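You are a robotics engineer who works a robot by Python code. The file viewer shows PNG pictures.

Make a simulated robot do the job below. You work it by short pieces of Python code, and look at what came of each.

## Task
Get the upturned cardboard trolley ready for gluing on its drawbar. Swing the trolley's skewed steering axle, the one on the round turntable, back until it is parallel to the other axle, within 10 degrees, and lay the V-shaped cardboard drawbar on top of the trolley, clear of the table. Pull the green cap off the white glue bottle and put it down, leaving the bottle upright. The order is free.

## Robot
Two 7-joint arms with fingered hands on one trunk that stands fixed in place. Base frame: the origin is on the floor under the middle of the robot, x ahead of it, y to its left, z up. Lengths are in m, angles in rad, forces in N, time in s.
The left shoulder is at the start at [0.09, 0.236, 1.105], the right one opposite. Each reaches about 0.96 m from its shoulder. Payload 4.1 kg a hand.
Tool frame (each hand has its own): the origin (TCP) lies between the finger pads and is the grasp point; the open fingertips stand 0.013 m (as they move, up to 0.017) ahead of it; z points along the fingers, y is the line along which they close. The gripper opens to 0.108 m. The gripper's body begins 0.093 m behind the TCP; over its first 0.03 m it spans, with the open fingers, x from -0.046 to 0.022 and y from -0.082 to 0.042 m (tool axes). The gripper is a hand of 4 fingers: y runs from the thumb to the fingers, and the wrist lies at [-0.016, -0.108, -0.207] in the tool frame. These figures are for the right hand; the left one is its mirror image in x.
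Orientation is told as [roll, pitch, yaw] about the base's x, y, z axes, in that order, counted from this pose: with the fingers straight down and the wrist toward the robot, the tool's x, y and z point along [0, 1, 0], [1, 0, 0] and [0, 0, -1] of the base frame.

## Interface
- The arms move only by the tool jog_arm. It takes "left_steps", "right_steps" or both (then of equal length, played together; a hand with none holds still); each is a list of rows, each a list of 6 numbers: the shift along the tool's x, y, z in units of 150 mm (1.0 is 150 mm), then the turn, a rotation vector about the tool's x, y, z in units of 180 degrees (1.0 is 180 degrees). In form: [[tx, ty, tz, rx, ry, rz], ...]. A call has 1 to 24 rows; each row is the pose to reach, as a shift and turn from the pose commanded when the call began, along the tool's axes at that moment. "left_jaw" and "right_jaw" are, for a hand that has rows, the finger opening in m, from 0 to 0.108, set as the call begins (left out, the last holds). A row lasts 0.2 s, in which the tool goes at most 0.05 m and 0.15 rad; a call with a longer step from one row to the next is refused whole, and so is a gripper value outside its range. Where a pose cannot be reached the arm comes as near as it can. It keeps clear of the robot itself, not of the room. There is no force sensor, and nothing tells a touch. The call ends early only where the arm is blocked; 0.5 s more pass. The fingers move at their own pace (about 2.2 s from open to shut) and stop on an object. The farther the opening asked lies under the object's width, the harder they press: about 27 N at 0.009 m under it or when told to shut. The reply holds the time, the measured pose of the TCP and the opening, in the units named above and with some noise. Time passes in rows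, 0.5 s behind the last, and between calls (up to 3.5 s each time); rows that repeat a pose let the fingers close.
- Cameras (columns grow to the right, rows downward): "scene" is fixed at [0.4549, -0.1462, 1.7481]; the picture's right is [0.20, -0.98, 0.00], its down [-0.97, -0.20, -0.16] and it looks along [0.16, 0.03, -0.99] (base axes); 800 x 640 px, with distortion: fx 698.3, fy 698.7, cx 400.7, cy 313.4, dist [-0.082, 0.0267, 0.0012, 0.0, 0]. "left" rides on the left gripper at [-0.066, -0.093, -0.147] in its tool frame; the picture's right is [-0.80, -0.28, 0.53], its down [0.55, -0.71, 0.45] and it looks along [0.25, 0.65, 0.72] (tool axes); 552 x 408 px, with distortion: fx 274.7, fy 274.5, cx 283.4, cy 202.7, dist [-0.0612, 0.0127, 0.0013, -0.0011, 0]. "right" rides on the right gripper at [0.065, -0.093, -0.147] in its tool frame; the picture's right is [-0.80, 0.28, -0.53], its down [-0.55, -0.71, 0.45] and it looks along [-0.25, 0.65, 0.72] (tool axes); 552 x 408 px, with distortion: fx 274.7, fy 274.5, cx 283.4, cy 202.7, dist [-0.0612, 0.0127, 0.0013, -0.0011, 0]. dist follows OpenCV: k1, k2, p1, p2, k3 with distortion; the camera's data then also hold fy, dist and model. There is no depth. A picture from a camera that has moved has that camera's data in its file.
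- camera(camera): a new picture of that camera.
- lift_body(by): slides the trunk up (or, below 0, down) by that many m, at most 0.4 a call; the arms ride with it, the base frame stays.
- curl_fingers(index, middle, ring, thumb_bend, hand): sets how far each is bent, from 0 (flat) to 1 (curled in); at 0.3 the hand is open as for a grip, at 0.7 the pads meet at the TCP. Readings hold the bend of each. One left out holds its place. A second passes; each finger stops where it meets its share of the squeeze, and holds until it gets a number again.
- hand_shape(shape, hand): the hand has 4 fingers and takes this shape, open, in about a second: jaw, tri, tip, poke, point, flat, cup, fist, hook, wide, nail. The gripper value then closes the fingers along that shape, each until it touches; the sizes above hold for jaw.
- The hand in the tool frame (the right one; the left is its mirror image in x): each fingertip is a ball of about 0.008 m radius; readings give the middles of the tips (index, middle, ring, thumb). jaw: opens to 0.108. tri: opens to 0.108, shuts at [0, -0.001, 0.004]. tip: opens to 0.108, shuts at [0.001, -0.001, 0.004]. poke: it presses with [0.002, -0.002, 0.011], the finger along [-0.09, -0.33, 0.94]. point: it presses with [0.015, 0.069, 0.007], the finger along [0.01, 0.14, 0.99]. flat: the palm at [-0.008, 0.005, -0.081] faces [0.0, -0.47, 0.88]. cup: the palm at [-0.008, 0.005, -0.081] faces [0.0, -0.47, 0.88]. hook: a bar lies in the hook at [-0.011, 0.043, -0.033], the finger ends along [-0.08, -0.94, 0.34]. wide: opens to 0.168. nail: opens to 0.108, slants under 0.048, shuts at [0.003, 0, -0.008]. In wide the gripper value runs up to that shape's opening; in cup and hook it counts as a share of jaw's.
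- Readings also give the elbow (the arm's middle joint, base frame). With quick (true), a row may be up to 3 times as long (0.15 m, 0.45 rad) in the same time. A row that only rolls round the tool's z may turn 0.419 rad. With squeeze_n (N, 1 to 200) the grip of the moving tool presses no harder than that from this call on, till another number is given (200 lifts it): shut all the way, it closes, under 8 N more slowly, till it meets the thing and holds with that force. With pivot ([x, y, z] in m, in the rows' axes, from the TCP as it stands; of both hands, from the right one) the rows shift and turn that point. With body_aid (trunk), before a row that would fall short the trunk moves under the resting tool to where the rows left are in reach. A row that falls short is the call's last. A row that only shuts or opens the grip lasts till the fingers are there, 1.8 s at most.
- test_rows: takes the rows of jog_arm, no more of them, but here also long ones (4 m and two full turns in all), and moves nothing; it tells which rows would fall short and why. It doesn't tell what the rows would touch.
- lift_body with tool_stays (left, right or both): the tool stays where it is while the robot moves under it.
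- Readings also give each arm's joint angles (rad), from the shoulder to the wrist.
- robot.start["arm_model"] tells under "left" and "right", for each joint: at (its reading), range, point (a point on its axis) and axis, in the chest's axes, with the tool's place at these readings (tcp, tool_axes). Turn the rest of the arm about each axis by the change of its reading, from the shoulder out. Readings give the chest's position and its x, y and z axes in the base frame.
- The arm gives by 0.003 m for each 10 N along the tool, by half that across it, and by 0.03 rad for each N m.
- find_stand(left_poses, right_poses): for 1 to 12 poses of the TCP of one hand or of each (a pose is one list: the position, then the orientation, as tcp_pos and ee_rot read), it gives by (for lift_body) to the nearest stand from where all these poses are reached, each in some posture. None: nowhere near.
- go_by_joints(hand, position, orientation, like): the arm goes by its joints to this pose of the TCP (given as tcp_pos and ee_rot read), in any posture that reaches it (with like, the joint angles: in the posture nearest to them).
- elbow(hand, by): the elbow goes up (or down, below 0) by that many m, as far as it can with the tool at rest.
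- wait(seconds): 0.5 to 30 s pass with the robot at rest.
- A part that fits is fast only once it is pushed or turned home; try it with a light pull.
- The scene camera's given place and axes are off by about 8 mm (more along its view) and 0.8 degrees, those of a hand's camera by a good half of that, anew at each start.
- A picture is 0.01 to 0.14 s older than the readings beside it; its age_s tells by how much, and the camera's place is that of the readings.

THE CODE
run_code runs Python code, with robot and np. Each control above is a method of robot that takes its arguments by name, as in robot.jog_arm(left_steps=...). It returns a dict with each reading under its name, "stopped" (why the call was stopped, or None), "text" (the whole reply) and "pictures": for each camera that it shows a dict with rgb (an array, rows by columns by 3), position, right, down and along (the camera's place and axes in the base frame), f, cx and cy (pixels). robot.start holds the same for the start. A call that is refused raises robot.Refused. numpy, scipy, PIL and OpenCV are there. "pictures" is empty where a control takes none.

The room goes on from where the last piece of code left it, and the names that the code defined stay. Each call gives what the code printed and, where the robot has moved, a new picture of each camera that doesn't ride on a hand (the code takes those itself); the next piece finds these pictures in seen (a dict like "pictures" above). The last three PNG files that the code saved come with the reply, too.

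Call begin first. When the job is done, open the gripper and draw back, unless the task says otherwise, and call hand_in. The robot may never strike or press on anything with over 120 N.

Request:
begin()

```text
The code runs in /workdir/runs/start0.
time_s: 0.0
left_tcp_pos: [0.6593, 0.1408, 1.029]
left_ee_rot: [0.001, 0.001, 0.0]
left_grip_width: 0.1076
left_shape: jaw
left_bend: [0.3, 0.3, 0.3, 0.3]
left_fingertips: [[-0.0083, 0.0615, 0.0037], [0.0104, 0.0618, 0.0037], [0.0273, 0.062, -0.0004], [0.0073, -0.0611, 0.0018]]
left_joint angles: [1.117, 0.637, -0.538, 2.009, 0.799, -1.99, 1.047]
left_elbow: [0.4338, 0.3813, 1.0092]
right_tcp_pos: [0.5092, -0.322, 1.0332]
right_ee_rot: [-0.002, 0.001, 0.0]
right_grip_width: 0.1077
right_shape: jaw
right_bend: [0.3, 0.3, 0.3, 0.3]
right_fingertips: [[0.0082, 0.0601, 0.0041], [-0.0103, 0.0613, 0.0041], [-0.028, 0.0618, 0.0], [-0.0069, -0.0613, 0.0024]]
right_joint angles: [0.705, 1.115, -0.049, 2.473, 1.225, -1.963, 1.047]
right_elbow: [0.2787, -0.5566, 1.01]
trunk travel left (down, up): [-0.6, 0.34]
chest position: [0.0042, -0.0001, 1.0933]
chest axes: [[1.0, -0.0002, -0.004], [0.0002, 1.0, 0.0009], [0.004, -0.0009, 1.0]]
at 0 s; pictures: scene
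```

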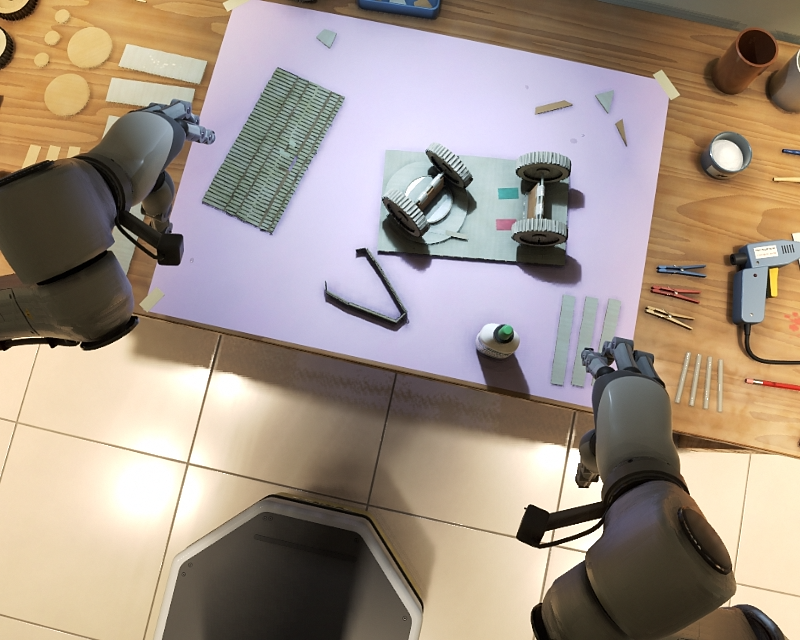

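```python
import numpy as np, cv2
from PIL import Image
print({k:(v if k!='pictures' else None) for k,v in robot.start.items() if k!='text'})
p=robot.start['pictures']['scene']
print({k:v for k,v in p.items() if k!='rgb'})
im=Image.fromarray(p['rgb']); im.crop((300,110,660,400)).resize((1440,1160),Image.LANCZOS).save('a.png')
for c in ['left','right']:
    r=robot.camera(camera=c)
    q=r['pictures'][c]
    print({k:v for k,v in q.items() if k!='rgb'})
    Image.fromarray(q['rgb']).resize((1104,816),Image.LANCZOS).save(c+'.png')
```

```text
{'stopped': None, 'time_s': 0.0, 'left_tcp_pos': [0.6593, 0.1408, 1.029], 'left_ee_rot': [0.001, 0.001, 0.0], 'left_grip_width': 0.1076, 'left_shape': 'jaw', 'left_bend': [0.3, 0.3, 0.3, 0.3], 'left_fingertips': [[-0.0083, 0.0615, 0.0037], [0.0104, 0.0618, 0.0037], [0.0273, 0.062, -0.0004], [0.0073, -0.0611, 0.0018]], 'left_joint angles': [1.117, 0.637, -0.538, 2.009, 0.799, -1.99, 1.047], 'left_elbow': [0.4338, 0.3813, 1.0092], 'right_tcp_pos': [0.5092, -0.322, 1.0332], 'right_ee_rot': [-0.002, 0.001, 0.0], 'right_grip_width': 0.1077, 'right_shape': 'jaw', 'right_bend': [0.3, 0.3, 0.3, 0.3], 'right_fingertips': [[0.0082, 0.0601, 0.0041], [-0.0103, 0.0613, 0.0041], [-0.028, 0.0618, 0.0], [-0.0069, -0.0613, 0.0024]], 'right_joint angles': [0.705, 1.115, -0.049, 2.473, 1.225, -1.963, 1.047], 'right_elbow': [0.2787, -0.5566, 1.01], 'trunk travel left (down, up)': [-0.6, 0.34], 'chest position': [0.0042, -0.0001, 1.0933], 'chest axes': [[1.0, -0.0002, -0.004], [0.0002, 1.0, 0.0009], [0.004, -0.0009, 1.0]], 'pictures': None, 'arm_model': {'left': {'at': [1.11736, 0.63739, -0.53791, 2.00905, 0.79971, -1.99002, 1.04737], 'range': [[-1.15192, 2.96706], [-0.40143, 2.56563], [-2.56563, 2.56563], [0.03491, 2.51327], [-2.86234, 2.86234], [-2.00713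, 2.00713], [-3.00197, 3.00197]], 'point': [[0.0656, 0.1666, 0.0004], [0.0851, 0.2366, 0.0121], [0.1827, 0.2869, -0.0217], [0.427, 0.3833, -0.0839], [0.4706, 0.3034, -0.0217], [0.5415, 0.1586, 0.1475], [0.5749, 0.1585, 0.1038]], 'axis': [[0.0012, -0.9556, -0.2947], [0.4346, -0.2649, 0.8608], [-0.8495, -0.4381, 0.294], [0.0343, -0.6019, -0.7978], [-0.1163, 0.7905, -0.6014], [-0.688, -0.5008, -0.5252], [-0.607, 0.0004, 0.7947]], 'slides': [False, False, False, False, False, False, False], 'tcp': [0.6511, 0.1422, -0.0587], 'tool_axes': [[-0.0006, 1.0, -0.001], [1.0, 0.0006, 0.0065], [0.0065, -0.001, -1.0]]}, 'right': {'at': [0.70424, 1.11544, -0.04852, 2.47366, 1.22452, -1.96297, 1.0472], 'range': [[-1.15192, 2.96706], [-0.40143, 2.56563], [-2.56563, 2.56563], [0.03491, 2.51327], [-2.86234, 2.86234], [-2.00713, 2.00713], [-3.00197, 3.00197]], 'point': [[0.0656, -0.1647, 0.0007], [0.0797, -0.2368, 0.0058], [0.1308, -0.3344, -0.0265], [0.2747, -0.5555, -0.0835], [0.317, -0.4821, -0.0129], [0.3921, -0.3349, 0.1524], [0.4255, -0.3349, 0.1087]], 'axis': [[-0.0012, -0.9551, 0.2964], [-0.7596, -0.1919, -0.6215], [0.445, -0.8502, -0.2814], [-0.4369, -0.4804, 0.7605], [0.1348, 0.8009, 0.5834], [0.6883, -0.4993, 0.5263], [0.6071, -0.0007, -0.7946]], 'slides': [False, False, False, False, False, False, False], 'tcp': [0.5017, -0.3189, -0.0539], 'tool_axes': [[-0.0002, 1.0, -0.001], [1.0, 0.0002, 0.0067], [0.0067, -0.001, -1.0]]}}}
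{'position': array([ 0.4549, -0.1462,  1.7481]), 'right': array([ 0.2027, -0.9792,  0.    ]), 'down': array([-0.9665, -0.2001, -0.1607]), 'along': array([ 0.1574,  0.0326, -0.987 ]), 'f': 698.3, 'cx': 400.7, 'cy': 313.4, 'fy': 698.7, 'dist': array([-0.082 ,  0.0267,  0.0012,  0.    ,  0.    ]), 'model': 'radial', 'age_s': 0.118}
{'position': array([0.5685, 0.0722, 1.1766]), 'right': array([-0.2836, -0.7972, -0.5329]), 'down': array([-0.7063,  0.5495, -0.4463]), 'along': array([ 0.6486,  0.2499, -0.7189]), 'f': 274.7, 'cx': 283.4, 'cy': 202.7, 'fy': 274.5, 'dist': array([-0.0612,  0.0127,  0.0013, -0.0011,  0.    ]), 'model': 'radial', 'age_s': 0.133}
{'position': array([ 0.4188, -0.2546,  1.182 ]), 'right': array([ 0.285 , -0.7966,  0.5331]), 'down': array([-0.7053, -0.5509, -0.4462]), 'along': array([ 0.6491, -0.2489, -0.7189]), 'f': 274.7, 'cx': 283.4, 'cy': 202.7, 'fy': 274.5, 'dist': array([-0.0612,  0.0127,  0.0013, -0.0011,  0.    ]), 'model': 'radial', 'age_s': 0.117}
at 0 s; pictures: a.png, left.png, right.png
```

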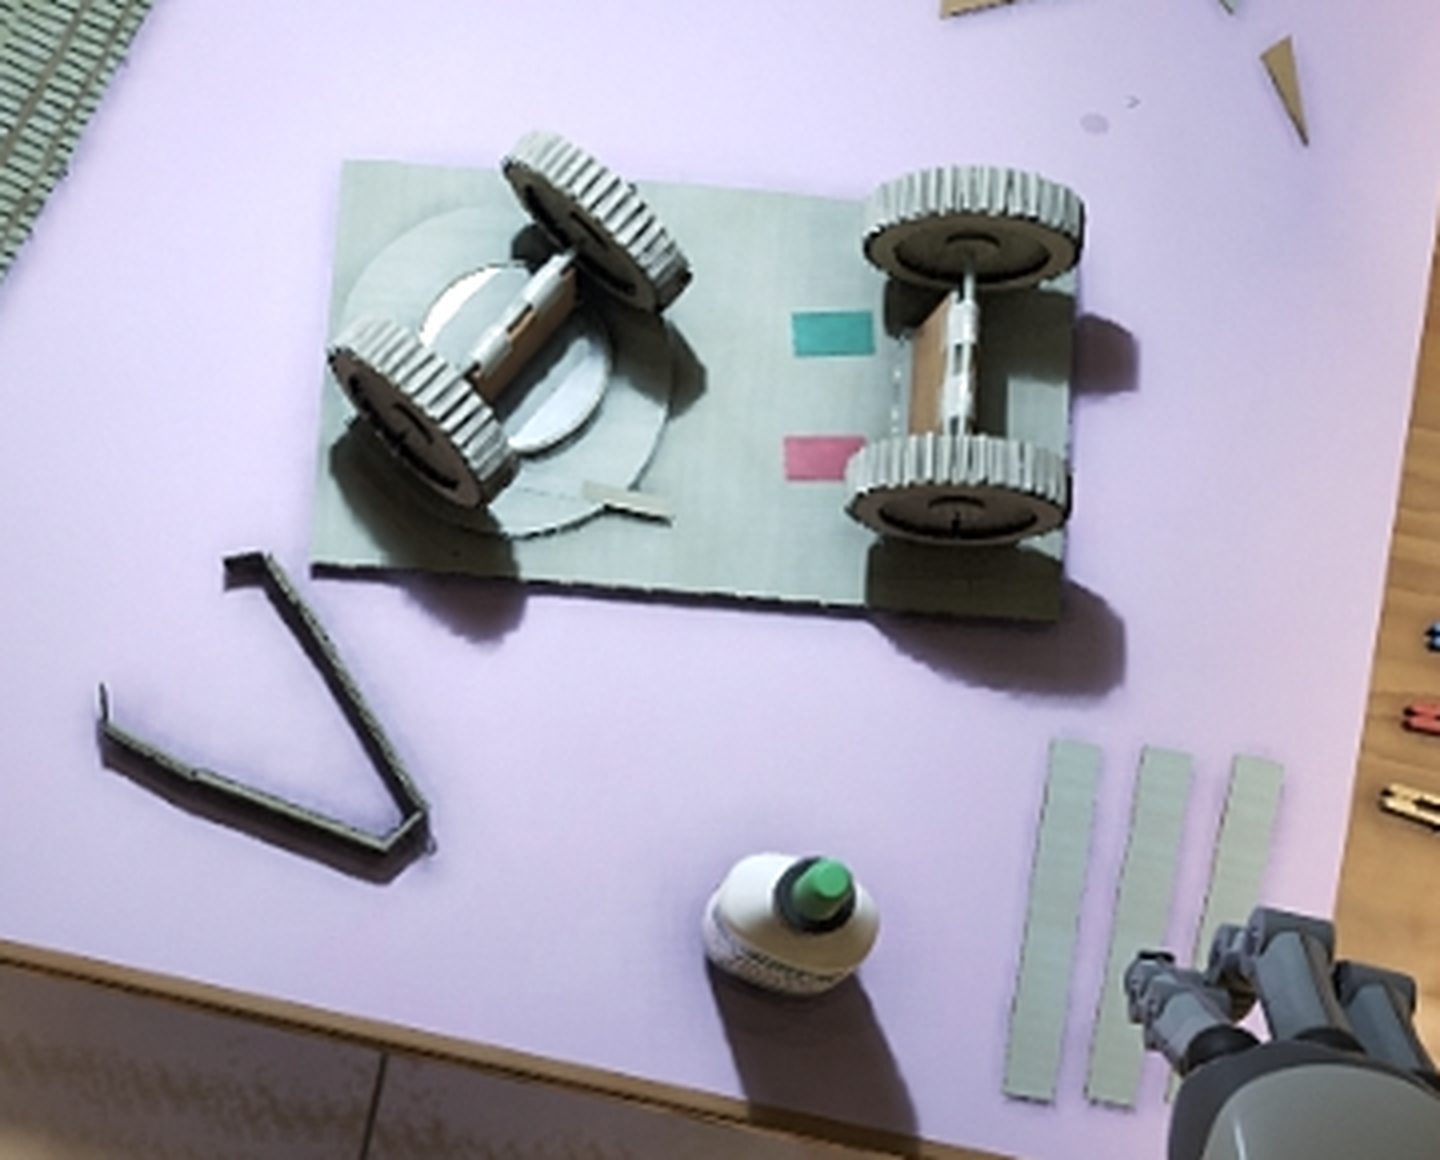

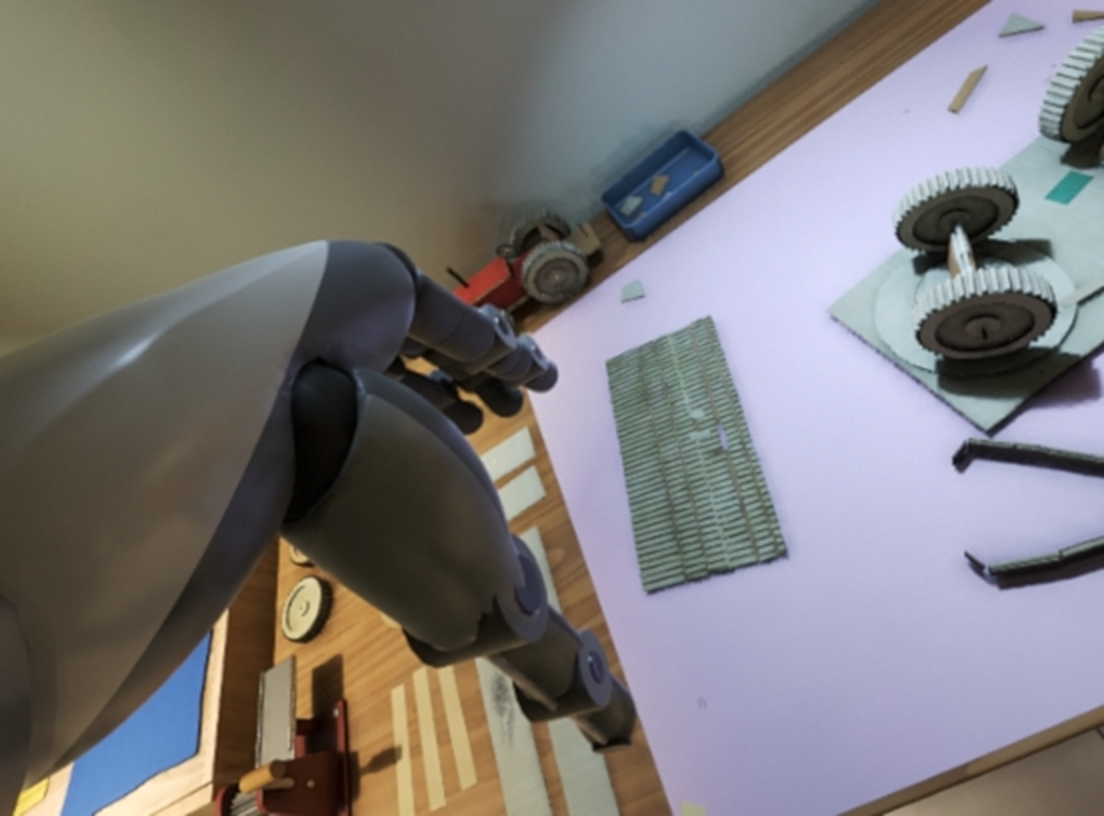

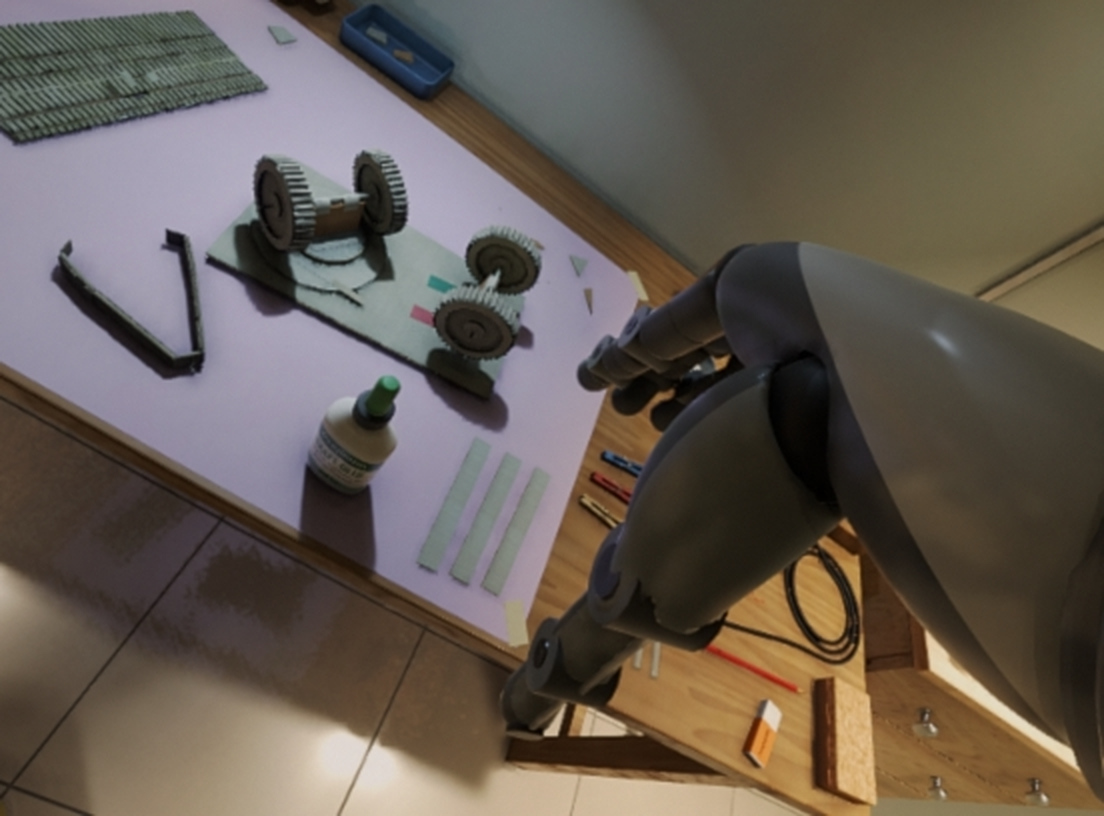

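```python
from scipy.spatial.transform import Rotation as Rot
from scipy.optimize import least_squares
import pickle
np.set_printoptions(precision=4,suppress=True,linewidth=150)
def K(p): return np.array([[p['f'],0,p['cx']],[0,p.get('fy',p['f']),p['cy']],[0,0,1.]])
def Rc(p): return np.array([p['right'],p['down'],p['along']])
def ray(p,u,v):
    n=cv2.undistortPoints(np.array([[[u,v]]],float),K(p),np.array(p['dist'],float),R=None,P=None)[0,0]
    d=Rc(p).T@np.array([n[0],n[1],1.]); return np.array(p['position']),d/np.linalg.norm(d)
def onz(p,u,v,z):
    o,d=ray(p,u,v); return o+d*(z-o[2])/d[2]
def proj(p,X):
    X=np.atleast_2d(np.array(X,float)); Y=(X-p['position'])@Rc(p).T
    return cv2.projectPoints(Y,np.zeros(3),np.zeros(3),K(p),np.array(p['dist'],float))[0][:,0]
def tri(obs):
    A=np.zeros((3,3));b=np.zeros(3);rs=[]
    for p,u,v in obs:
        o,d=ray(p,u,v);M=np.eye(3)-np.outer(d,d);A+=M;b+=M@o;rs.append((o,M))
    X=np.linalg.solve(A,b); return X,np.array([np.linalg.norm(M@(X-o)) for o,M in rs])
def cam(c): return robot.camera(camera=c)['pictures'][c]
def crop(p,box,s,name,grid=True,gamma=1.0,pts=None):
    from PIL import ImageDraw
    a=p['rgb']
    if gamma!=1: a=(255*(a/255.)**gamma).astype(np.uint8)
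    im=Image.fromarray(a).crop(box).resize(((box[2]-box[0])*s,(box[3]-box[1])*s),Image.BICUBIC)
    d=ImageDraw.Draw(im)
    if grid:
        st=10 if s>=6 else 20 if s>=3 else 50
        for u in range((box[0]//st+1)*st,box[2],st):
            x=(u-box[0]+.5)*s; d.line([x,0,x,8],fill=(255,0,0)); d.text((x+2,8),str(u),fill=(255,0,0))
        for v in range((box[1]//st+1)*st,box[3],st):
            y=(v-box[1]+.5)*s; d.line([0,y,8,y],fill=(255,0,0)); d.text((10,y-5),str(v),fill=(255,0,0))
    if pts is not None:
        for u,v in proj(p,pts):
            x=(u-box[0]+.5)*s;y=(v-box[1]+.5)*s; d.ellipse([x-2,y-2,x+2,y+2],fill=(255,0,0))
    im.save(name)
S0=robot.start['pictures']['scene']; L0=cam('left'); R0=cam('right')
def s(x,y): return (S0,300+x/4-.5,110+y/4-.5)
def l(x,y): return (L0,x/2-.5,y/2-.5)
def r_(x,y): return (R0,x/2-.5,y/2-.5)
print('board corner near-left',tri([s(312,567),l(990,430),r_(207,255)]))
print('board corner far-left',tri([s(343,160),l(830,313)]))
print('board near-right',tri([s(1060,612),r_(491,393)]))
print('cap top',tri([s(828,880),r_(388,384)]))
print('strip1 near',tri([s(1005,1096),r_(418,566)]))
print('strip1 far',tri([s(1052,740),r_(476,437)]))
print('mat corner',tri([(S0,344,97),l(710,317),r_(267,88)]))
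print('mat corner',tri([(S0,272,234),l(787,556),r_(18,142)]))
print('teal',tri([s(833,333),l(1068,187),r_(441,285)]))
print('pink',tri([s(825,458),r_(422,316)]))
```

```text
board corner near-left (array([ 0.7023, -0.0593,  0.7653]), array([0.0084, 0.0059, 0.0037]))
board corner far-left (array([ 0.8549, -0.0374,  0.7623]), array([0.0052, 0.0052]))
board near-right (array([ 0.7212, -0.3189,  0.8056]), array([0.0046, 0.0046]))
cap top (array([ 0.5927, -0.2453,  0.9223]), array([0.0015, 0.0015]))
strip1 near (array([ 0.5506, -0.3267,  0.8224]), array([0.0029, 0.0029]))
strip1 far (array([ 0.6774, -0.3256,  0.7997]), array([0.0038, 0.0038]))
mat corner (array([0.9243, 0.0424, 0.7655]), array([0.006 , 0.0066, 0.0007]))
mat corner (array([0.6977, 0.0985, 0.7601]), array([0.0082, 0.0061, 0.0043]))
teal (array([ 0.8254, -0.2247,  0.7706]), array([0.0097, 0.0068, 0.0032]))
pink (array([ 0.7625, -0.231 ,  0.7918]), array([0.0039, 0.0039]))
at 0 s; pictures: none, as the robot has not moved
```

```python
R00=np.array([[0,1,0],[1,0,0],[0,0,-1.]]).T
def RPY(r,p,y,deg=True): return Rot.from_euler('xyz',[r,p,y],degrees=deg).as_matrix()@R00
def toRPY(R): return Rot.from_matrix(R@R00.T).as_euler('xyz')
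ST={}
def upd(r):
    for k,v in r.items():
        if k not in('pictures','text'): ST[k]=v
    return r
upd(robot.start)
def meas(h): return np.array(ST[h+'_tcp_pos']),RPY(*ST[h+'_ee_rot'],deg=False)
CMD={h:meas(h) for h in('left','right')}
def sync(h): CMD[h]=meas(h)
def interp(P0,P1,n):
    rv=Rot.from_matrix(P0[1].T@P1[1]).as_rotvec()
    return [(P0[0]+(P1[0]-P0[0])*t,P0[1]@Rot.from_rotvec(rv*t).as_matrix()) for t in np.arange(1,n+1)/n]
def nsteps(P0,P1,ds,da):
    return max(1,int(np.ceil(max(np.linalg.norm(P1[0]-P0[0])/ds,Rot.from_matrix(P0[1].T@P1[1]).magnitude()/da)-1e-6)))
def rows(h,poses):
    p0,R0_=CMD[h]
    return [[float(x) for x in np.r_[R0_.T@(p-p0)/.15,Rot.from_matrix(R0_.T@R).as_rotvec()/np.pi]] for p,R in poses]
def status(h):
    p,R=meas(h)
    print(h,'pos',p,'rpy',np.degrees(ST[h+'_ee_rot']).round(1),'err',((p-CMD[h][0])*1000).round(1),'aerr',np.degrees(Rot.from_matrix(R@CMD[h][1].T).as_rotvec()).round(1),'w',ST[h+'_grip_width'],'q',ST[h+'_joint angles'],'elb',ST[h+'_elbow'])
def play(h,poses,jaw=None,quiet=False,**kw):
    for i in range(0,len(poses),24):
        ch=poses[i:i+24]; a={h+'_steps':rows(h,ch)}; a.update(kw)
        if jaw is not None and i==0: a[h+'_jaw']=jaw
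        r=upd(robot.jog_arm(**a)); CMD[h]=ch[-1]
        if r['stopped']:
            print('STOPPED',r['stopped']); status(h); sync(h); return r
    if not quiet: status(h)
    return r
def move(h,p=None,R=None,ds=.03,da=.12,jaw=None,hold=0,**kw):
    P1=(CMD[h][0] if p is None else np.array(p,float),CMD[h][1] if R is None else R)
    return play(h,interp(CMD[h],P1,nsteps(CMD[h],P1,ds,da))+[P1]*hold,jaw=jaw,**kw)
def rel(h,d,**kw): return move(h,CMD[h][0]+np.array(d,float),**kw)
def test(h,poses):
    r=robot.test_rows(**{h+'_steps':rows(h,poses)}); return r['text']
VIEWS=[]
def shot(c):
    r=upd(robot.camera(camera=c)); p=r['pictures'][c]; p['cam']=c
    if c!='scene': p['tcp']=meas(c)
    VIEWS.append(p); return p
for h in('left','right'):
    p=shot(h)
shot('scene')
print(test('right',[(np.array([0.55,-0.30,1.03]),RPY(0,0,20))]))
print(test('right',[(np.array([0.70,-0.33,1.0]),RPY(0,0,0))]))
print(test('left',[(np.array([0.66,0.0,1.0]),RPY(0,0,0))]))
```

```text
every row is in reach
right fingertips at the last pose, as now bent (base frame): [[0.604, -0.268, 1.028], [0.611, -0.286, 1.028], [0.617, -0.303, 1.032], [0.495, -0.325, 1.03]]
every row is in reach
right fingertips at the last pose, as now bent (base frame): [[0.761, -0.319, 0.998], [0.762, -0.338, 0.998], [0.762, -0.356, 1.002], [0.639, -0.335, 1.0]]
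every row is in reach
left fingertips at the last pose, as now bent (base frame): [[0.72, -0.008, 0.997], [0.721, 0.011, 0.997], [0.721, 0.029, 1.001], [0.598, 0.007, 0.999]]
at 0 s; pictures: scene
```

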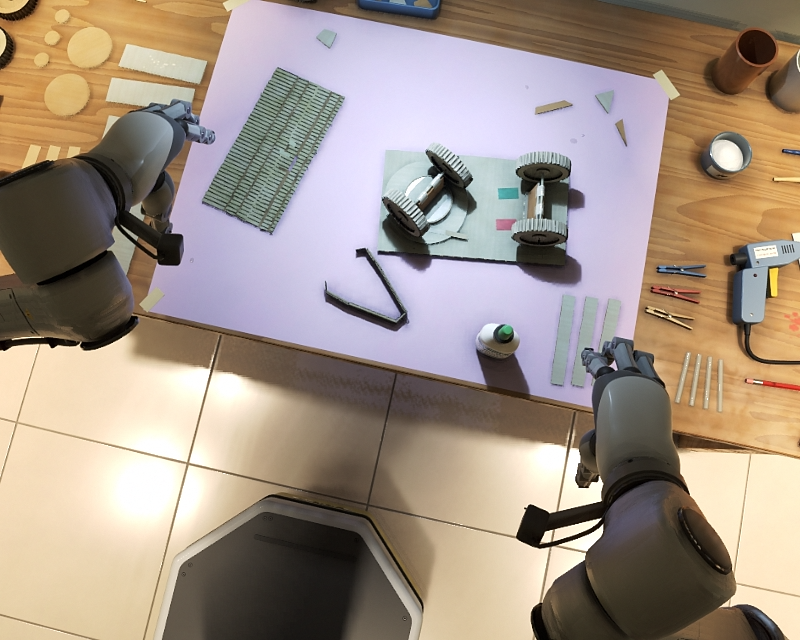

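```python
def sheet(ps,name,cols=2,gamma=0.8):
    ims=[(255*(p['rgb']/255.)**gamma).astype(np.uint8) for p in ps]
    while len(ims)%cols: ims.append(np.zeros_like(ims[0]))
    Image.fromarray(np.vstack([np.hstack(ims[i:i+cols]) for i in range(0,len(ims),cols)])).save(name)
rs=[]
for p,R in [([0.62,-0.36,1.02],RPY(0,0,0)),([0.74,-0.36,1.0],RPY(0,0,0)),([0.72,-0.33,0.99],RPY(0,0,35)),([0.62,-0.25,1.02],RPY(0,0,25)),([0.66,-0.22,1.02],RPY(0,10,0)),([0.55,-0.36,1.03],RPY(0,-10,15))]:
    move('right',p,R); robot.wait(seconds=0.5); rs.append(shot('right'))
sheet(rs,'r.png')
ls=[]
for p,R in [([0.66,0.05,1.0],RPY(0,0,0)),([0.72,0.04,0.97],RPY(0,0,-30)),([0.60,0.02,0.97],RPY(0,0,-20)),([0.64,-0.04,1.0],RPY(0,0,0)),([0.56,0.05,0.95],RPY(0,-10,-35)),([0.62,0.16,1.0],RPY(0,0,-25))]:
    move('left',p,R); robot.wait(seconds=0.5); ls.append(shot('left'))
sheet(ls,'l.png')
```

```text
right pos [ 0.6179 -0.3577  1.0221] rpy [0.  0.2 0. ] err [-2.1  2.3  2.1] aerr [-0.   0.2 -0. ] w 0.1077 q [0.822, 1.201, -0.33, 2.121, 1.126, -1.656, 0.853] elb [0.2832, -0.56, 1.0457]
right pos [ 0.7405 -0.3572  1.0014] rpy [0.2 0.4 0.2] err [0.5 2.8 1.4] aerr [0.2 0.4 0.2] w 0.1077 q [1.019, 1.005, -0.513, 1.688, 0.993, -1.548, 0.656] elb [0.3614, -0.5, 1.0408]
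right pos [ 0.7188 -0.3266  0.9928] rpy [-0.1 -0.3 35. ] err [-1.2  3.4  2.8] aerr [ 0.1 -0.3 -0. ] w 0.1077 q [0.986, 1.019, -0.429, 1.665, 1.342, -1.449, 0.065] elb [0.3547, -0.5084, 1.0382]
right pos [ 0.6185 -0.2489  1.0226] rpy [ 0.2  0.1 25.1] err [-1.5  1.1  2.6] aerr [0.1 0.1 0.1] w 0.1077 q [0.953, 1.068, -0.417, 2.131, 1.251, -1.583, 0.623] elb [0.3371, -0.5241, 1.0412]
right pos [ 0.6601 -0.2174  1.0231] rpy [ 0.  10.2  0.2] err [0.1 2.6 3.1] aerr [-0.   0.2  0.2] w 0.1077 q [1.199, 0.955, -0.696, 1.937, 1.18, -1.778, 1.052] elb [0.3948, -0.4708, 1.0889]
right pos [ 0.5491 -0.3567  1.0324] rpy [ -0.1 -10.   15. ] err [-0.9  3.3  2.4] aerr [-0.1 -0.1 -0.1] w 0.1077 q [0.421, 1.51, -0.07, 2.368, 1.25, -1.19, 0.74] elb [0.1601, -0.6146, 1.0973]
left pos [0.6591 0.0488 1.0014] rpy [0.1 0.1 0. ] err [-0.9 -1.2  1.4] aerr [ 0.1  0.1 -0. ] w 0.1076 q [1.274, 0.63, -0.862, 1.967, 0.862, -1.831, 1.312] elb [0.4482, 0.3547, 1.0537]
left pos [0.7201 0.0413 0.9702] rpy [ -0.5   0.  -30. ] err [0.1 1.3 0.2] aerr [-0.4  0.2 -0. ] w 0.1076 q [1.232, 0.648, -0.85, 1.737, 1.007, -1.401, 0.679] elb [0.443, 0.3702, 1.0533]
left pos [0.5993 0.021  0.9713] rpy [ -0.1  -0.3 -19.9] err [-0.7  1.   1.3] aerr [-0.2 -0.3  0.1] w 0.1076 q [1.185, 0.665, -0.878, 2.164, 0.887, -1.686, 1.152] elb [0.4355, 0.3788, 1.0295]
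left pos [ 0.6376 -0.0416  1.0015] rpy [0.3 0.2 0.1] err [-2.4 -1.6  1.5] aerr [0.3 0.2 0.1] w 0.1079 q [1.461, 0.532, -1.059, 1.908, 0.944, -1.778, 1.515] elb [0.4688, 0.3003, 1.1059]
left pos [0.5586 0.0512 0.9517] rpy [  0.2 -10.5 -35. ] err [-1.4  1.2  1.7] aerr [-0.2 -0.5  0.1] w 0.1079 q [1.105, 0.941, -1.011, 2.4, 0.763, -1.288, 1.073] elb [0.3855, 0.4743, 1.0495]
left pos [0.6188 0.1611 1.0023] rpy [ -0.1  -0.1 -25. ] err [-1.2  1.1  2.3] aerr [-0.1 -0.1 -0. ] w 0.1079 q [1.243, 1.133, -0.922, 2.187, 1.197, -1.318, 0.906] elb [0.3618, 0.5098, 1.1224]
at 25 s; pictures: scene, r.png, l.png
```

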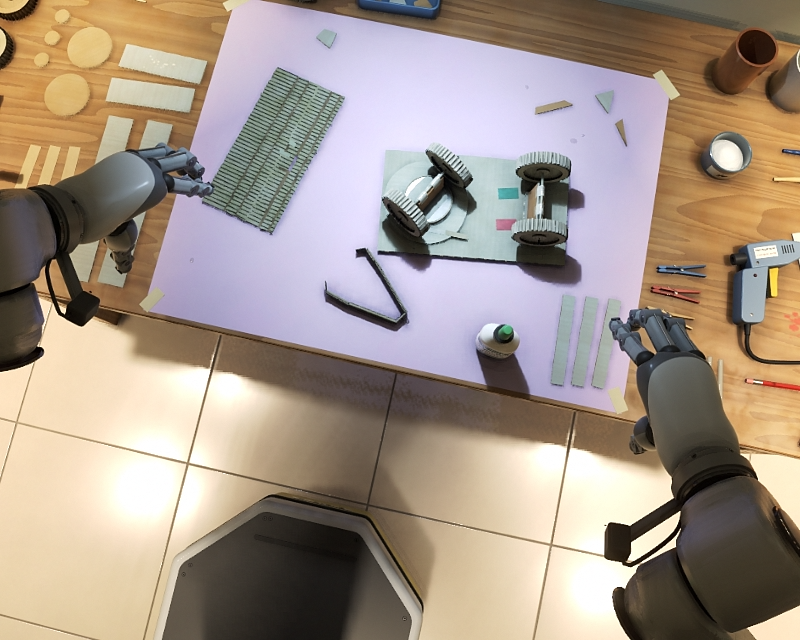

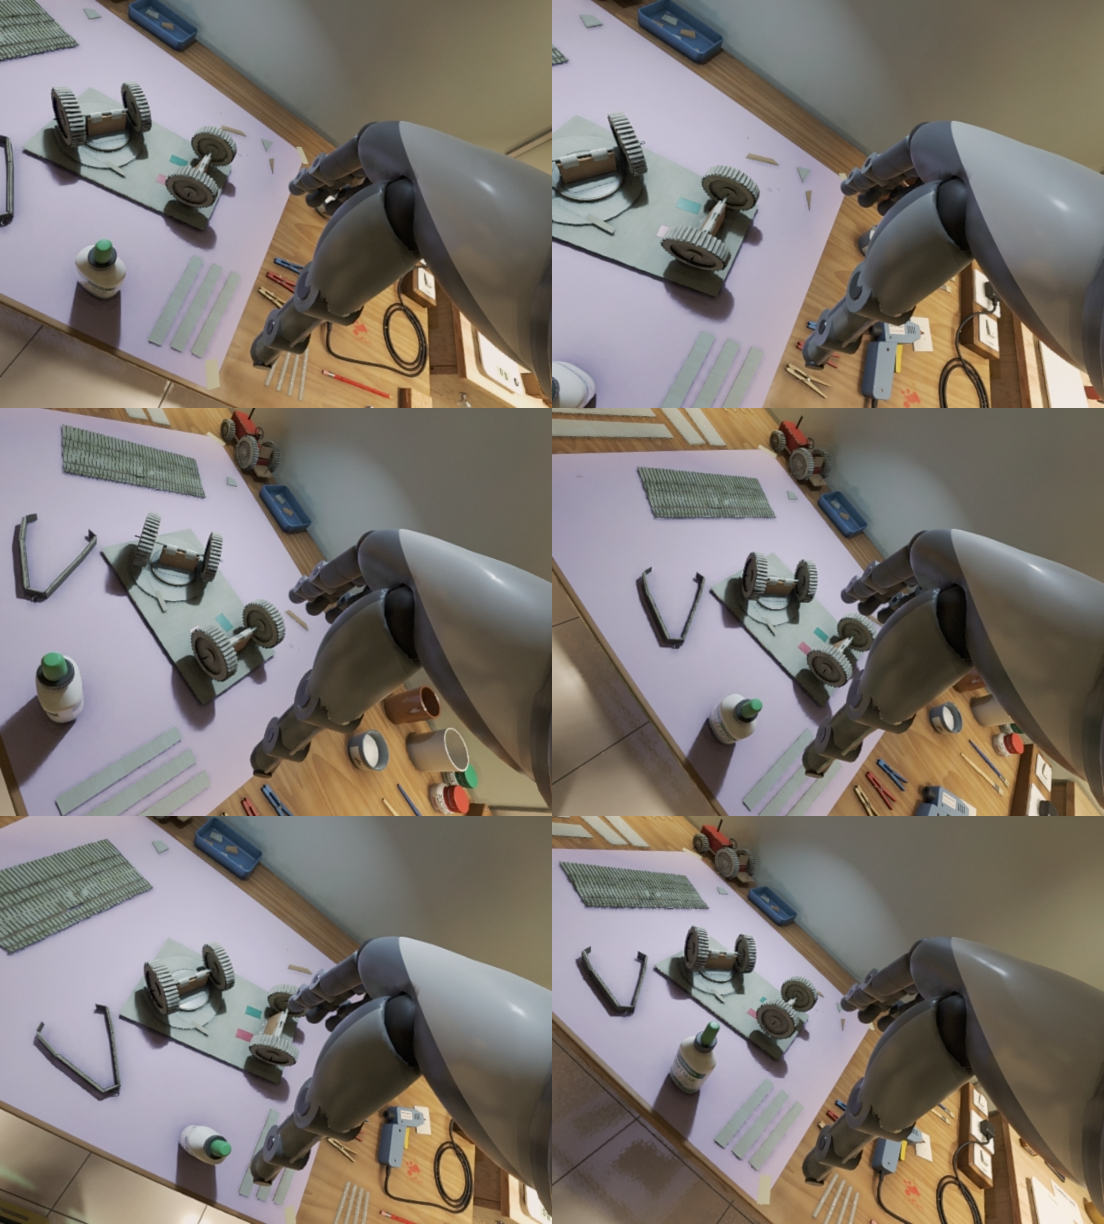

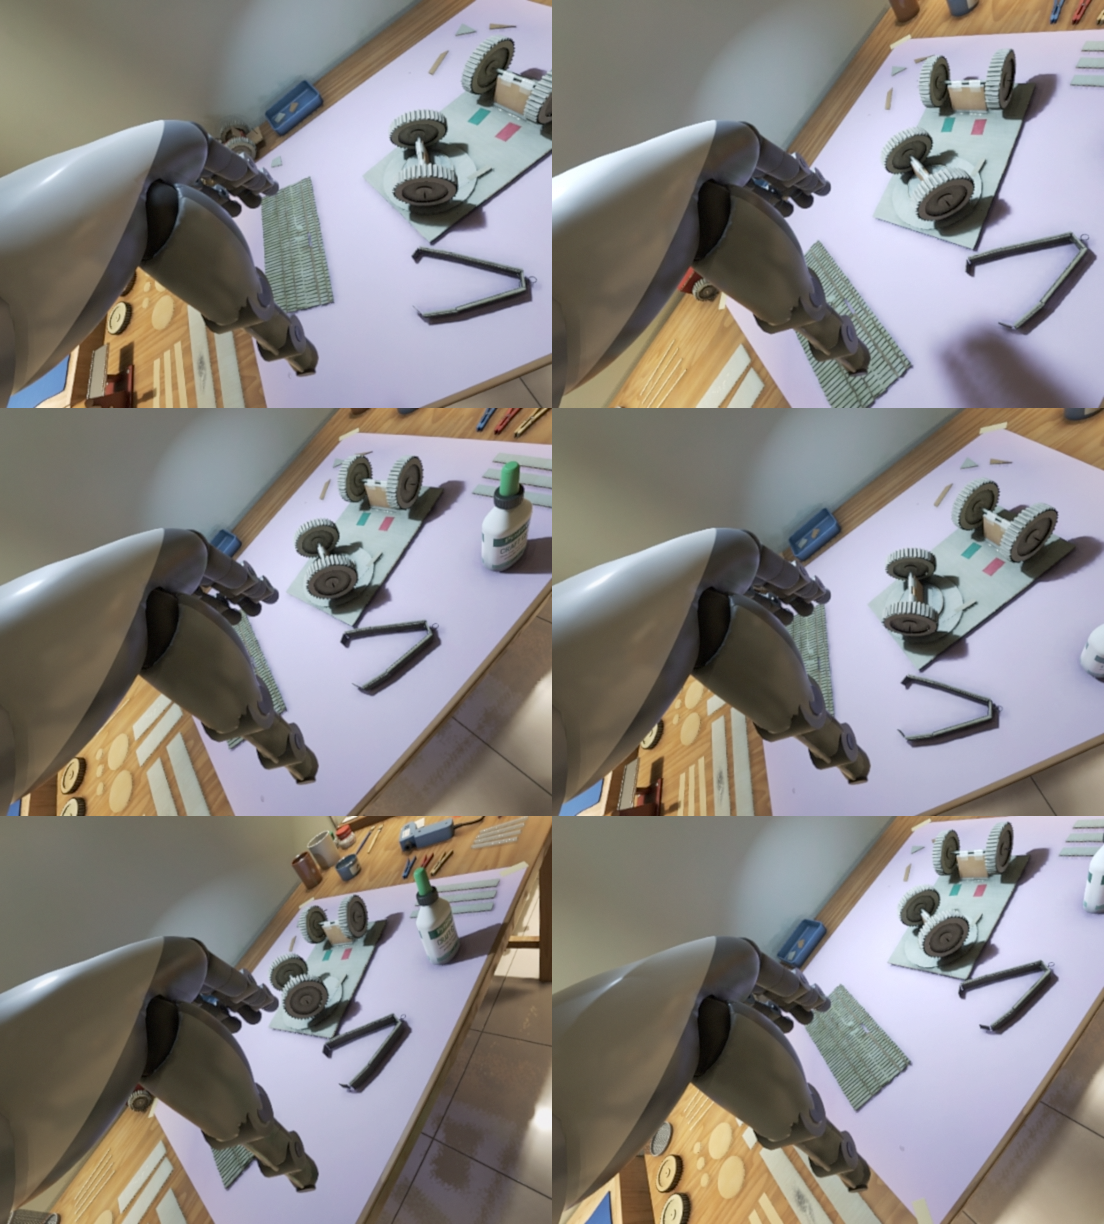

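```python
def ortho(p,x0,x1,y0,y1,z,res=.001):
    # picture: up = +x, left = +y
    xs=np.arange(x1,x0-1e-9,-res); ys=np.arange(y1,y0-1e-9,-res)
    X,Y=np.meshgrid(xs,ys,indexing='ij'); P=np.c_[X.ravel(),Y.ravel(),np.full(X.size,z)]
    Yc=(P-p['position'])@Rc(p).T
    uv=proj(p,P); bad=(Yc[:,2]<0.02)|(np.hypot(Yc[:,0],Yc[:,1])/np.maximum(Yc[:,2],1e-3)>1.6); uv[bad]=-100
    uv=uv.reshape(X.shape+(2,)).astype(np.float32)
    return cv2.remap(p['rgb'],uv[...,0],uv[...,1],cv2.INTER_CUBIC)
SC=shot('scene')
feat=[(327,38,0),(344,97,0),(278,68,0),(272,234,0),(203,203,0),(553,106,0),(605,101,0),(621,132,0),(666,84,0),(508,193,1),(505,224,1),(378,251,1),(386,150,1),(569,296,0),(592,299,0),(614,301,0),(557,384,0),(579,386,0),(599,387,0),(152,299,0),(618,401,0),(676,270,0),(674,293,0),(668,317,0),(190,260,0),(573,140,0),(455,236,1),(205,70,0),(192,96,0),(160,125,0),(120,120,0),(88,47,0),(67,94,0),(290,155,0)]
def prep(a):
    g=np.log(a.astype(np.float32)+20); g=cv2.GaussianBlur(g,(0,0),1.2); return g-cv2.GaussianBlur(g,(0,0),8)
def match(views,ref,zt,sr=.03,hw=.02,thr=.7):
    obs=[];P=[]
    for j,(u,v,b) in enumerate(feat):
        z=zt+.005*b; X=onz(ref,u,v,z); P.append(X)
        T=prep(ortho(ref,X[0]-hw-.01,X[0]+hw+.01,X[1]-hw-.01,X[1]+hw+.01,z))[10:-10,10:-10]
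        for i,p in enumerate(views):
            if p['cam']=='scene': continue
            uv=proj(p,X)[0]
            if not(5<uv[0]<547 and 5<uv[1]<403): continue
            w=hw+sr; I=prep(ortho(p,X[0]-w,X[0]+w,X[1]-w,X[1]+w,z))
            m=cv2.matchTemplate(I,T,cv2.TM_CCOEFF_NORMED); _,mx,_,(a,c)=cv2.minMaxLoc(m)
            if mx>thr and 0<a<m.shape[1]-1 and 0<c<m.shape[0]-1:
                da=.5*(m[c,a-1]-m[c,a+1])/(m[c,a-1]-2*mx+m[c,a+1]); dc=.5*(m[c-1,a]-m[c+1,a])/(m[c-1,a]-2*mx+m[c+1,a])
                Y=X+np.array([sr-(c+dc)*.001,sr-(a+da)*.001,0]); obs.append((i,j,*proj(p,Y)[0],mx))
    return obs,np.array(P)
CAL={c:np.zeros(6) for c in('scene','left','right')}
def corr(p,d=None):
    d=CAL[p['cam']] if d is None else d
    R=Rc(p).T; U,_,Vt=np.linalg.svd(R); R=U@Vt
    q=dict(p); q['position']=p['position']+R@d[:3]; R2=R@Rot.from_rotvec(d[3:]).as_matrix()
    q['right'],q['down'],q['along']=R2.T; return q
def BA(views,obs,P,zt):
    cams=['scene','left','right']; n=len(feat); b=np.array([f[2] for f in feat])
    fuv=np.array([f[:2] for f in feat],float); O=np.array(obs); nv=len(views)
    def res(x):
        d={c:x[6*i:6*i+6] for i,c in enumerate(cams)}; X=x[19:19+3*n].reshape(n,3); e=x[19+3*n:].reshape(nv,6)
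        r=[(proj(corr(SC,d['scene']),X)-fuv).ravel()/.5]
        for i,p in enumerate(views):
            o=O[O[:,0]==i]
            if len(o): r.append((proj(corr(p,d[p['cam']]+e[i]),X[o[:,1].astype(int)])-o[:,2:4]).ravel()/.5)
        r+=[d['scene']/np.r_[.008,.008,.012,.014,.014,.014],d['left']/np.r_[.004,.004,.006,.008,.008,.008],d['right']/np.r_[.004,.004,.006,.008,.008,.008],(X[:,2]-x[18]-.005*b)/.002,(e/np.r_[.0007,.0007,.0007,.002,.002,.002]).ravel()]
        return np.concatenate(r)
    x0=np.r_[CAL['scene'],CAL['left'],CAL['right'],zt,P.ravel(),np.zeros(6*nv)]
    s_=least_squares(res,x0,loss='soft_l1',x_scale=.005,max_nfev=40)
    for i,c in enumerate(cams): CAL[c]=s_.x[6*i:6*i+6]
    print('median res',np.median(abs(s_.fun[:2*n+2*len(obs)]))*.5,'n',len(obs),'zt',s_.x[18]); print(CAL)
    return s_.x[18],s_.x[19:19+3*n].reshape(n,3)
V=[v for v in VIEWS if v['cam']!='scene']
obs,P=match(V,SC,.765)
zt,X=BA(V,obs,P,.765)
obs,P=match([corr(v) for v in V],corr(SC),zt,sr=.008)
zt,X=BA(V,obs,P,zt)
print(np.c_[X,[sum(o[1]==j for o in obs) for j in range(len(feat))]])
```

```text
median res 0.12904206270631846 n 180 zt 0.7537155260043796
{'scene': array([-0.0025,  0.0028,  0.0132,  0.0121, -0.0011, -0.0093]), 'left': array([ 0.001 ,  0.0016,  0.0011, -0.0096,  0.006 , -0.0008]), 'right': array([-0.0005,  0.0029, -0.0044, -0.004 , -0.0046, -0.    ])}
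median res 0.1103726956271629 n 178 zt 0.7534800275714436
{'scene': array([-0.0015,  0.0021,  0.0122,  0.0116, -0.0013, -0.0094]), 'left': array([ 0.0011,  0.0009,  0.0011, -0.0098,  0.0061, -0.0007]), 'right': array([ 0.0004,  0.0025, -0.0046, -0.0049, -0.0048, -0.0002])}
[[ 1.024   0.0964  0.7527  9.    ]
 [ 0.9315  0.0466  0.7531  9.    ]
 [ 0.9566  0.1573  0.7553  5.    ]
 [ 0.698   0.1008  0.7525  7.    ]
 [ 0.7225  0.2129  0.7535  0.    ]
 [ 0.9854 -0.2662  0.7535 11.    ]
 [ 1.0122 -0.3441  0.7533  8.    ]
 [ 0.9662 -0.3759  0.7538  7.    ]
 [ 1.0626 -0.4339  0.7527  7.    ]
 [ 0.83   -0.2248  0.7603 11.    ]
 [ 0.7832 -0.2302  0.7591  1.    ]
 [ 0.7036 -0.058   0.7578 12.    ]
 [ 0.8582 -0.0342  0.7583  7.    ]
 [ 0.6989 -0.3406  0.7518  8.    ]
 [ 0.7015 -0.374   0.7529  6.    ]
 [ 0.71   -0.405   0.7535  1.    ]
 [ 0.5706 -0.3454  0.7517  5.    ]
 [ 0.574  -0.3768  0.7525  4.    ]
 [ 0.5786 -0.4049  0.7528  4.    ]
 [ 0.5668  0.2478  0.7535  0.    ]
 [ 0.565  -0.4347  0.7525  4.    ]
 [ 0.769  -0.4866  0.758   5.    ]
 [ 0.735  -0.4889  0.7572  4.    ]
 [ 0.6991 -0.4868  0.7535  0.    ]
 [ 0.6343  0.2094  0.7518  3.    ]
 [ 0.9371 -0.3064  0.7535  0.    ]
 [ 0.7476 -0.1616  0.7638 12.    ]
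 [ 0.9323  0.2682  0.7533  6.    ]
 [ 0.8854  0.2764  0.7534  7.    ]
 [ 0.8294  0.3116  0.7535  4.    ]
 [ 0.8252  0.3751  0.7539  2.    ]
 [ 0.9346  0.4631  0.7537  2.    ]
 [ 0.8508  0.4712  0.7535  4.    ]
 [ 0.8224  0.104   0.7543  3.    ]]
at 25 s; pictures: none, as the robot has not moved
```

```python
ZT=0.753
RS=[corr(v) for v in rs]; LS=[corr(v) for v in ls]; SCc=corr(SC)
def orthoimg(p,x0,x1,y0,y1,z,name,res=.00033,gamma=.8,pts=None,st=.02):
    from PIL import ImageDraw
    a=ortho(p,x0,x1,y0,y1,z,res); im=Image.fromarray((255*(a/255.)**gamma).astype(np.uint8)); d=ImageDraw.Draw(im)
    for x in np.arange(np.ceil(x0/st)*st,x1,st):
        v=(x1-x)/res; d.line([0,v,12,v],fill=(255,0,0)); d.text((14,v-5),'%.2f'%x,fill=(255,0,0))
        for y in np.arange(np.ceil(y0/st)*st,y1,st):
            u=(y1-y)/res; d.ellipse([u-1,v-1,u+1,v+1],fill=(255,0,0))
    for y in np.arange(np.ceil(y0/st)*st,y1,st):
        u=(y1-y)/res; d.line([u,0,u,12],fill=(255,0,0)); d.text((u-12,14),'%.2f'%y,fill=(255,0,0))
    if pts is not None:
        for q in pts:
            u=(y1-q[1])/res;v=(x1-q[0])/res; d.ellipse([u-2,v-2,u+2,v+2],fill=(0,0,255))
    if name: im.save(name)
    return im
orthoimg(SCc,.55,.93,-.36,.04,ZT+.005,'o.png')
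crop(LS[2],(450,35,552,185),7,'b1.png',gamma=.8)
crop(LS[1],(395,215,552,345),7,'b2.png',gamma=.7)
```

```text
at 25 s; pictures: o.png, b1.png, b2.png
```

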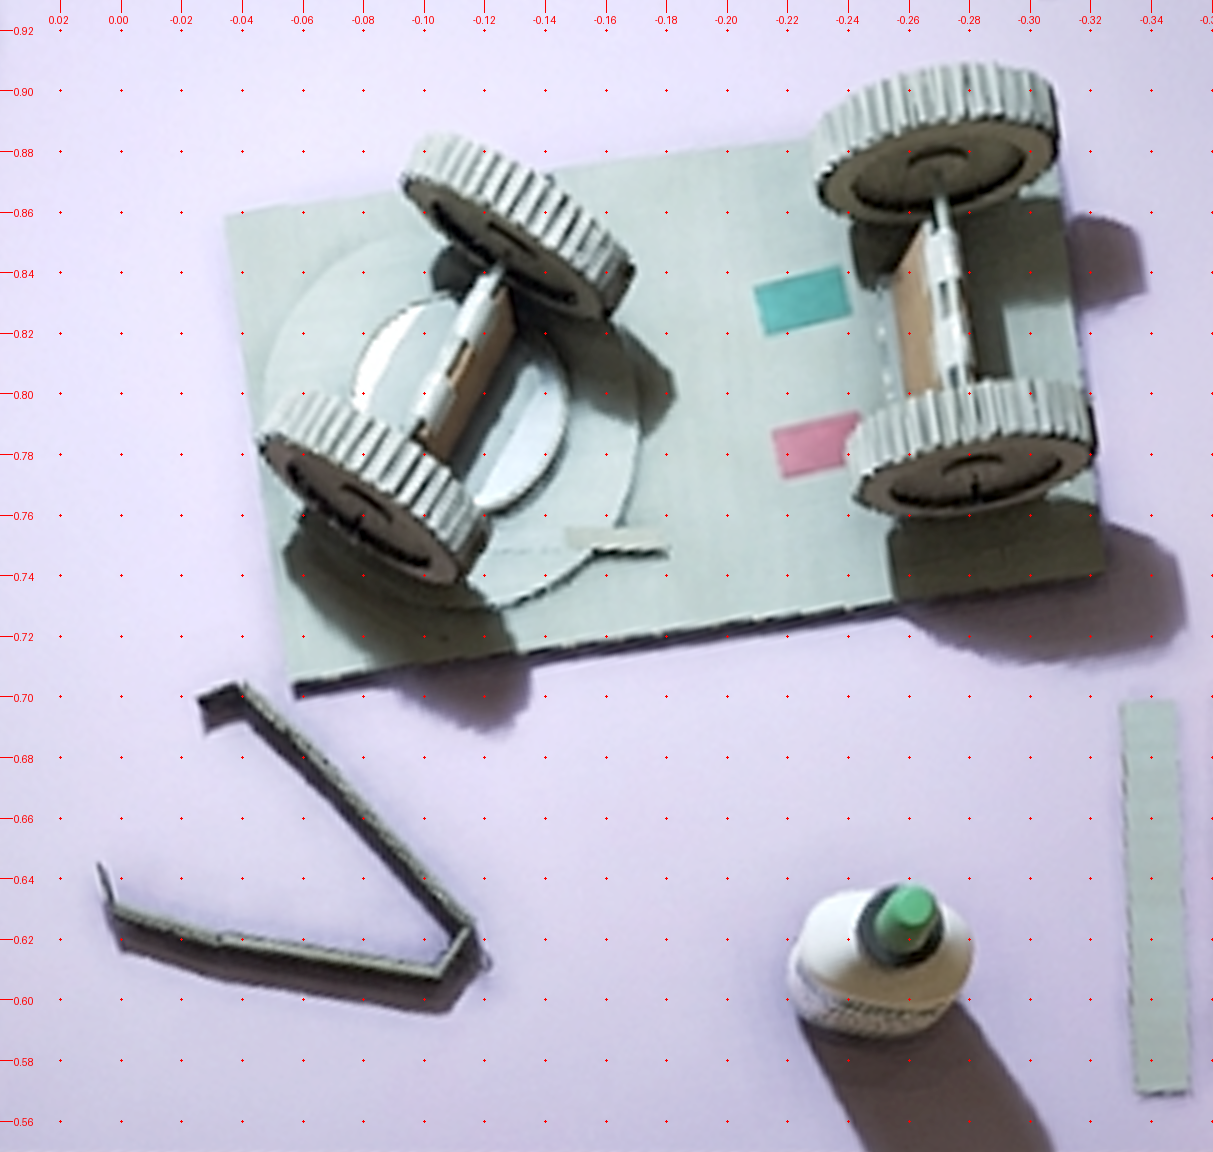

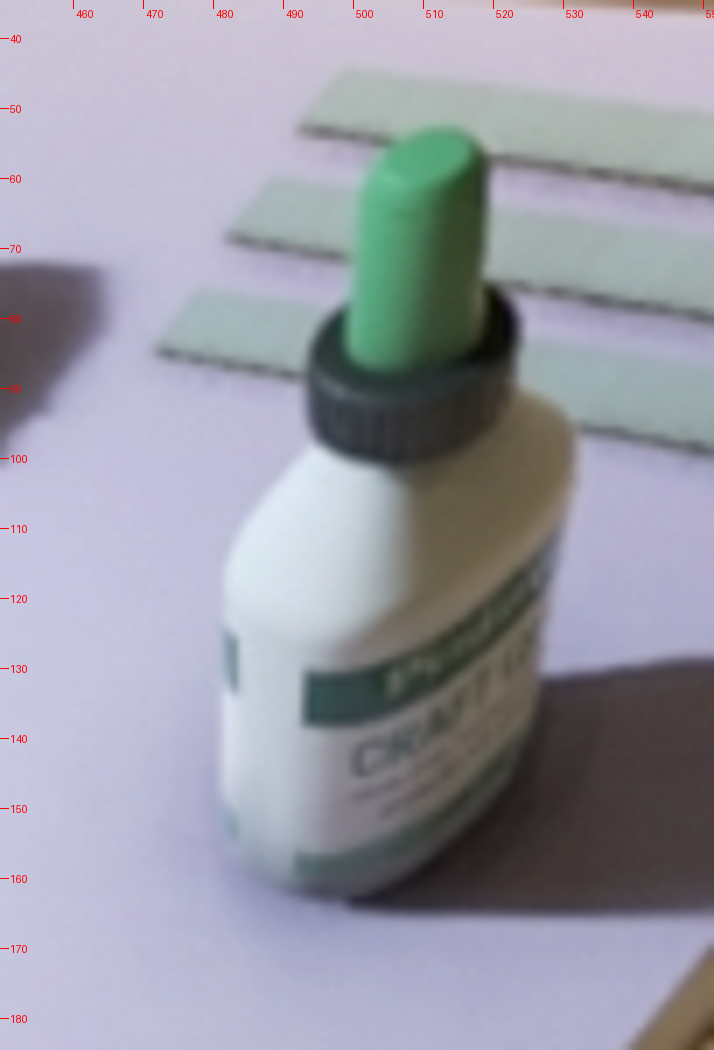

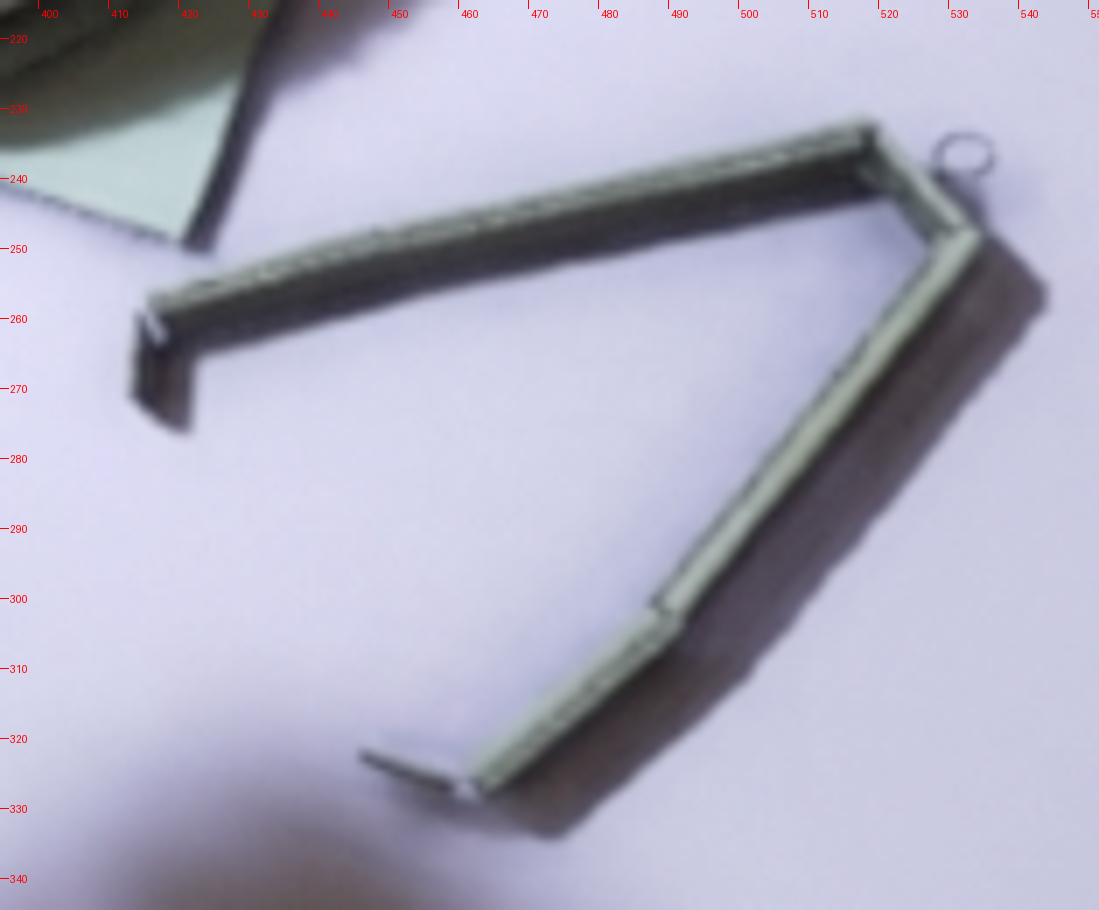

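```python
crop(RS[2],(5,90,300,330),4,'b1.png',gamma=.7)
crop(LS[1],(310,35,500,255),6,'b2.png',gamma=.7)
crop(RS[5],(15,100,280,290),5,'b3.png',gamma=.7)
```

```text
at 25 s; pictures: b1.png, b2.png, b3.png
```

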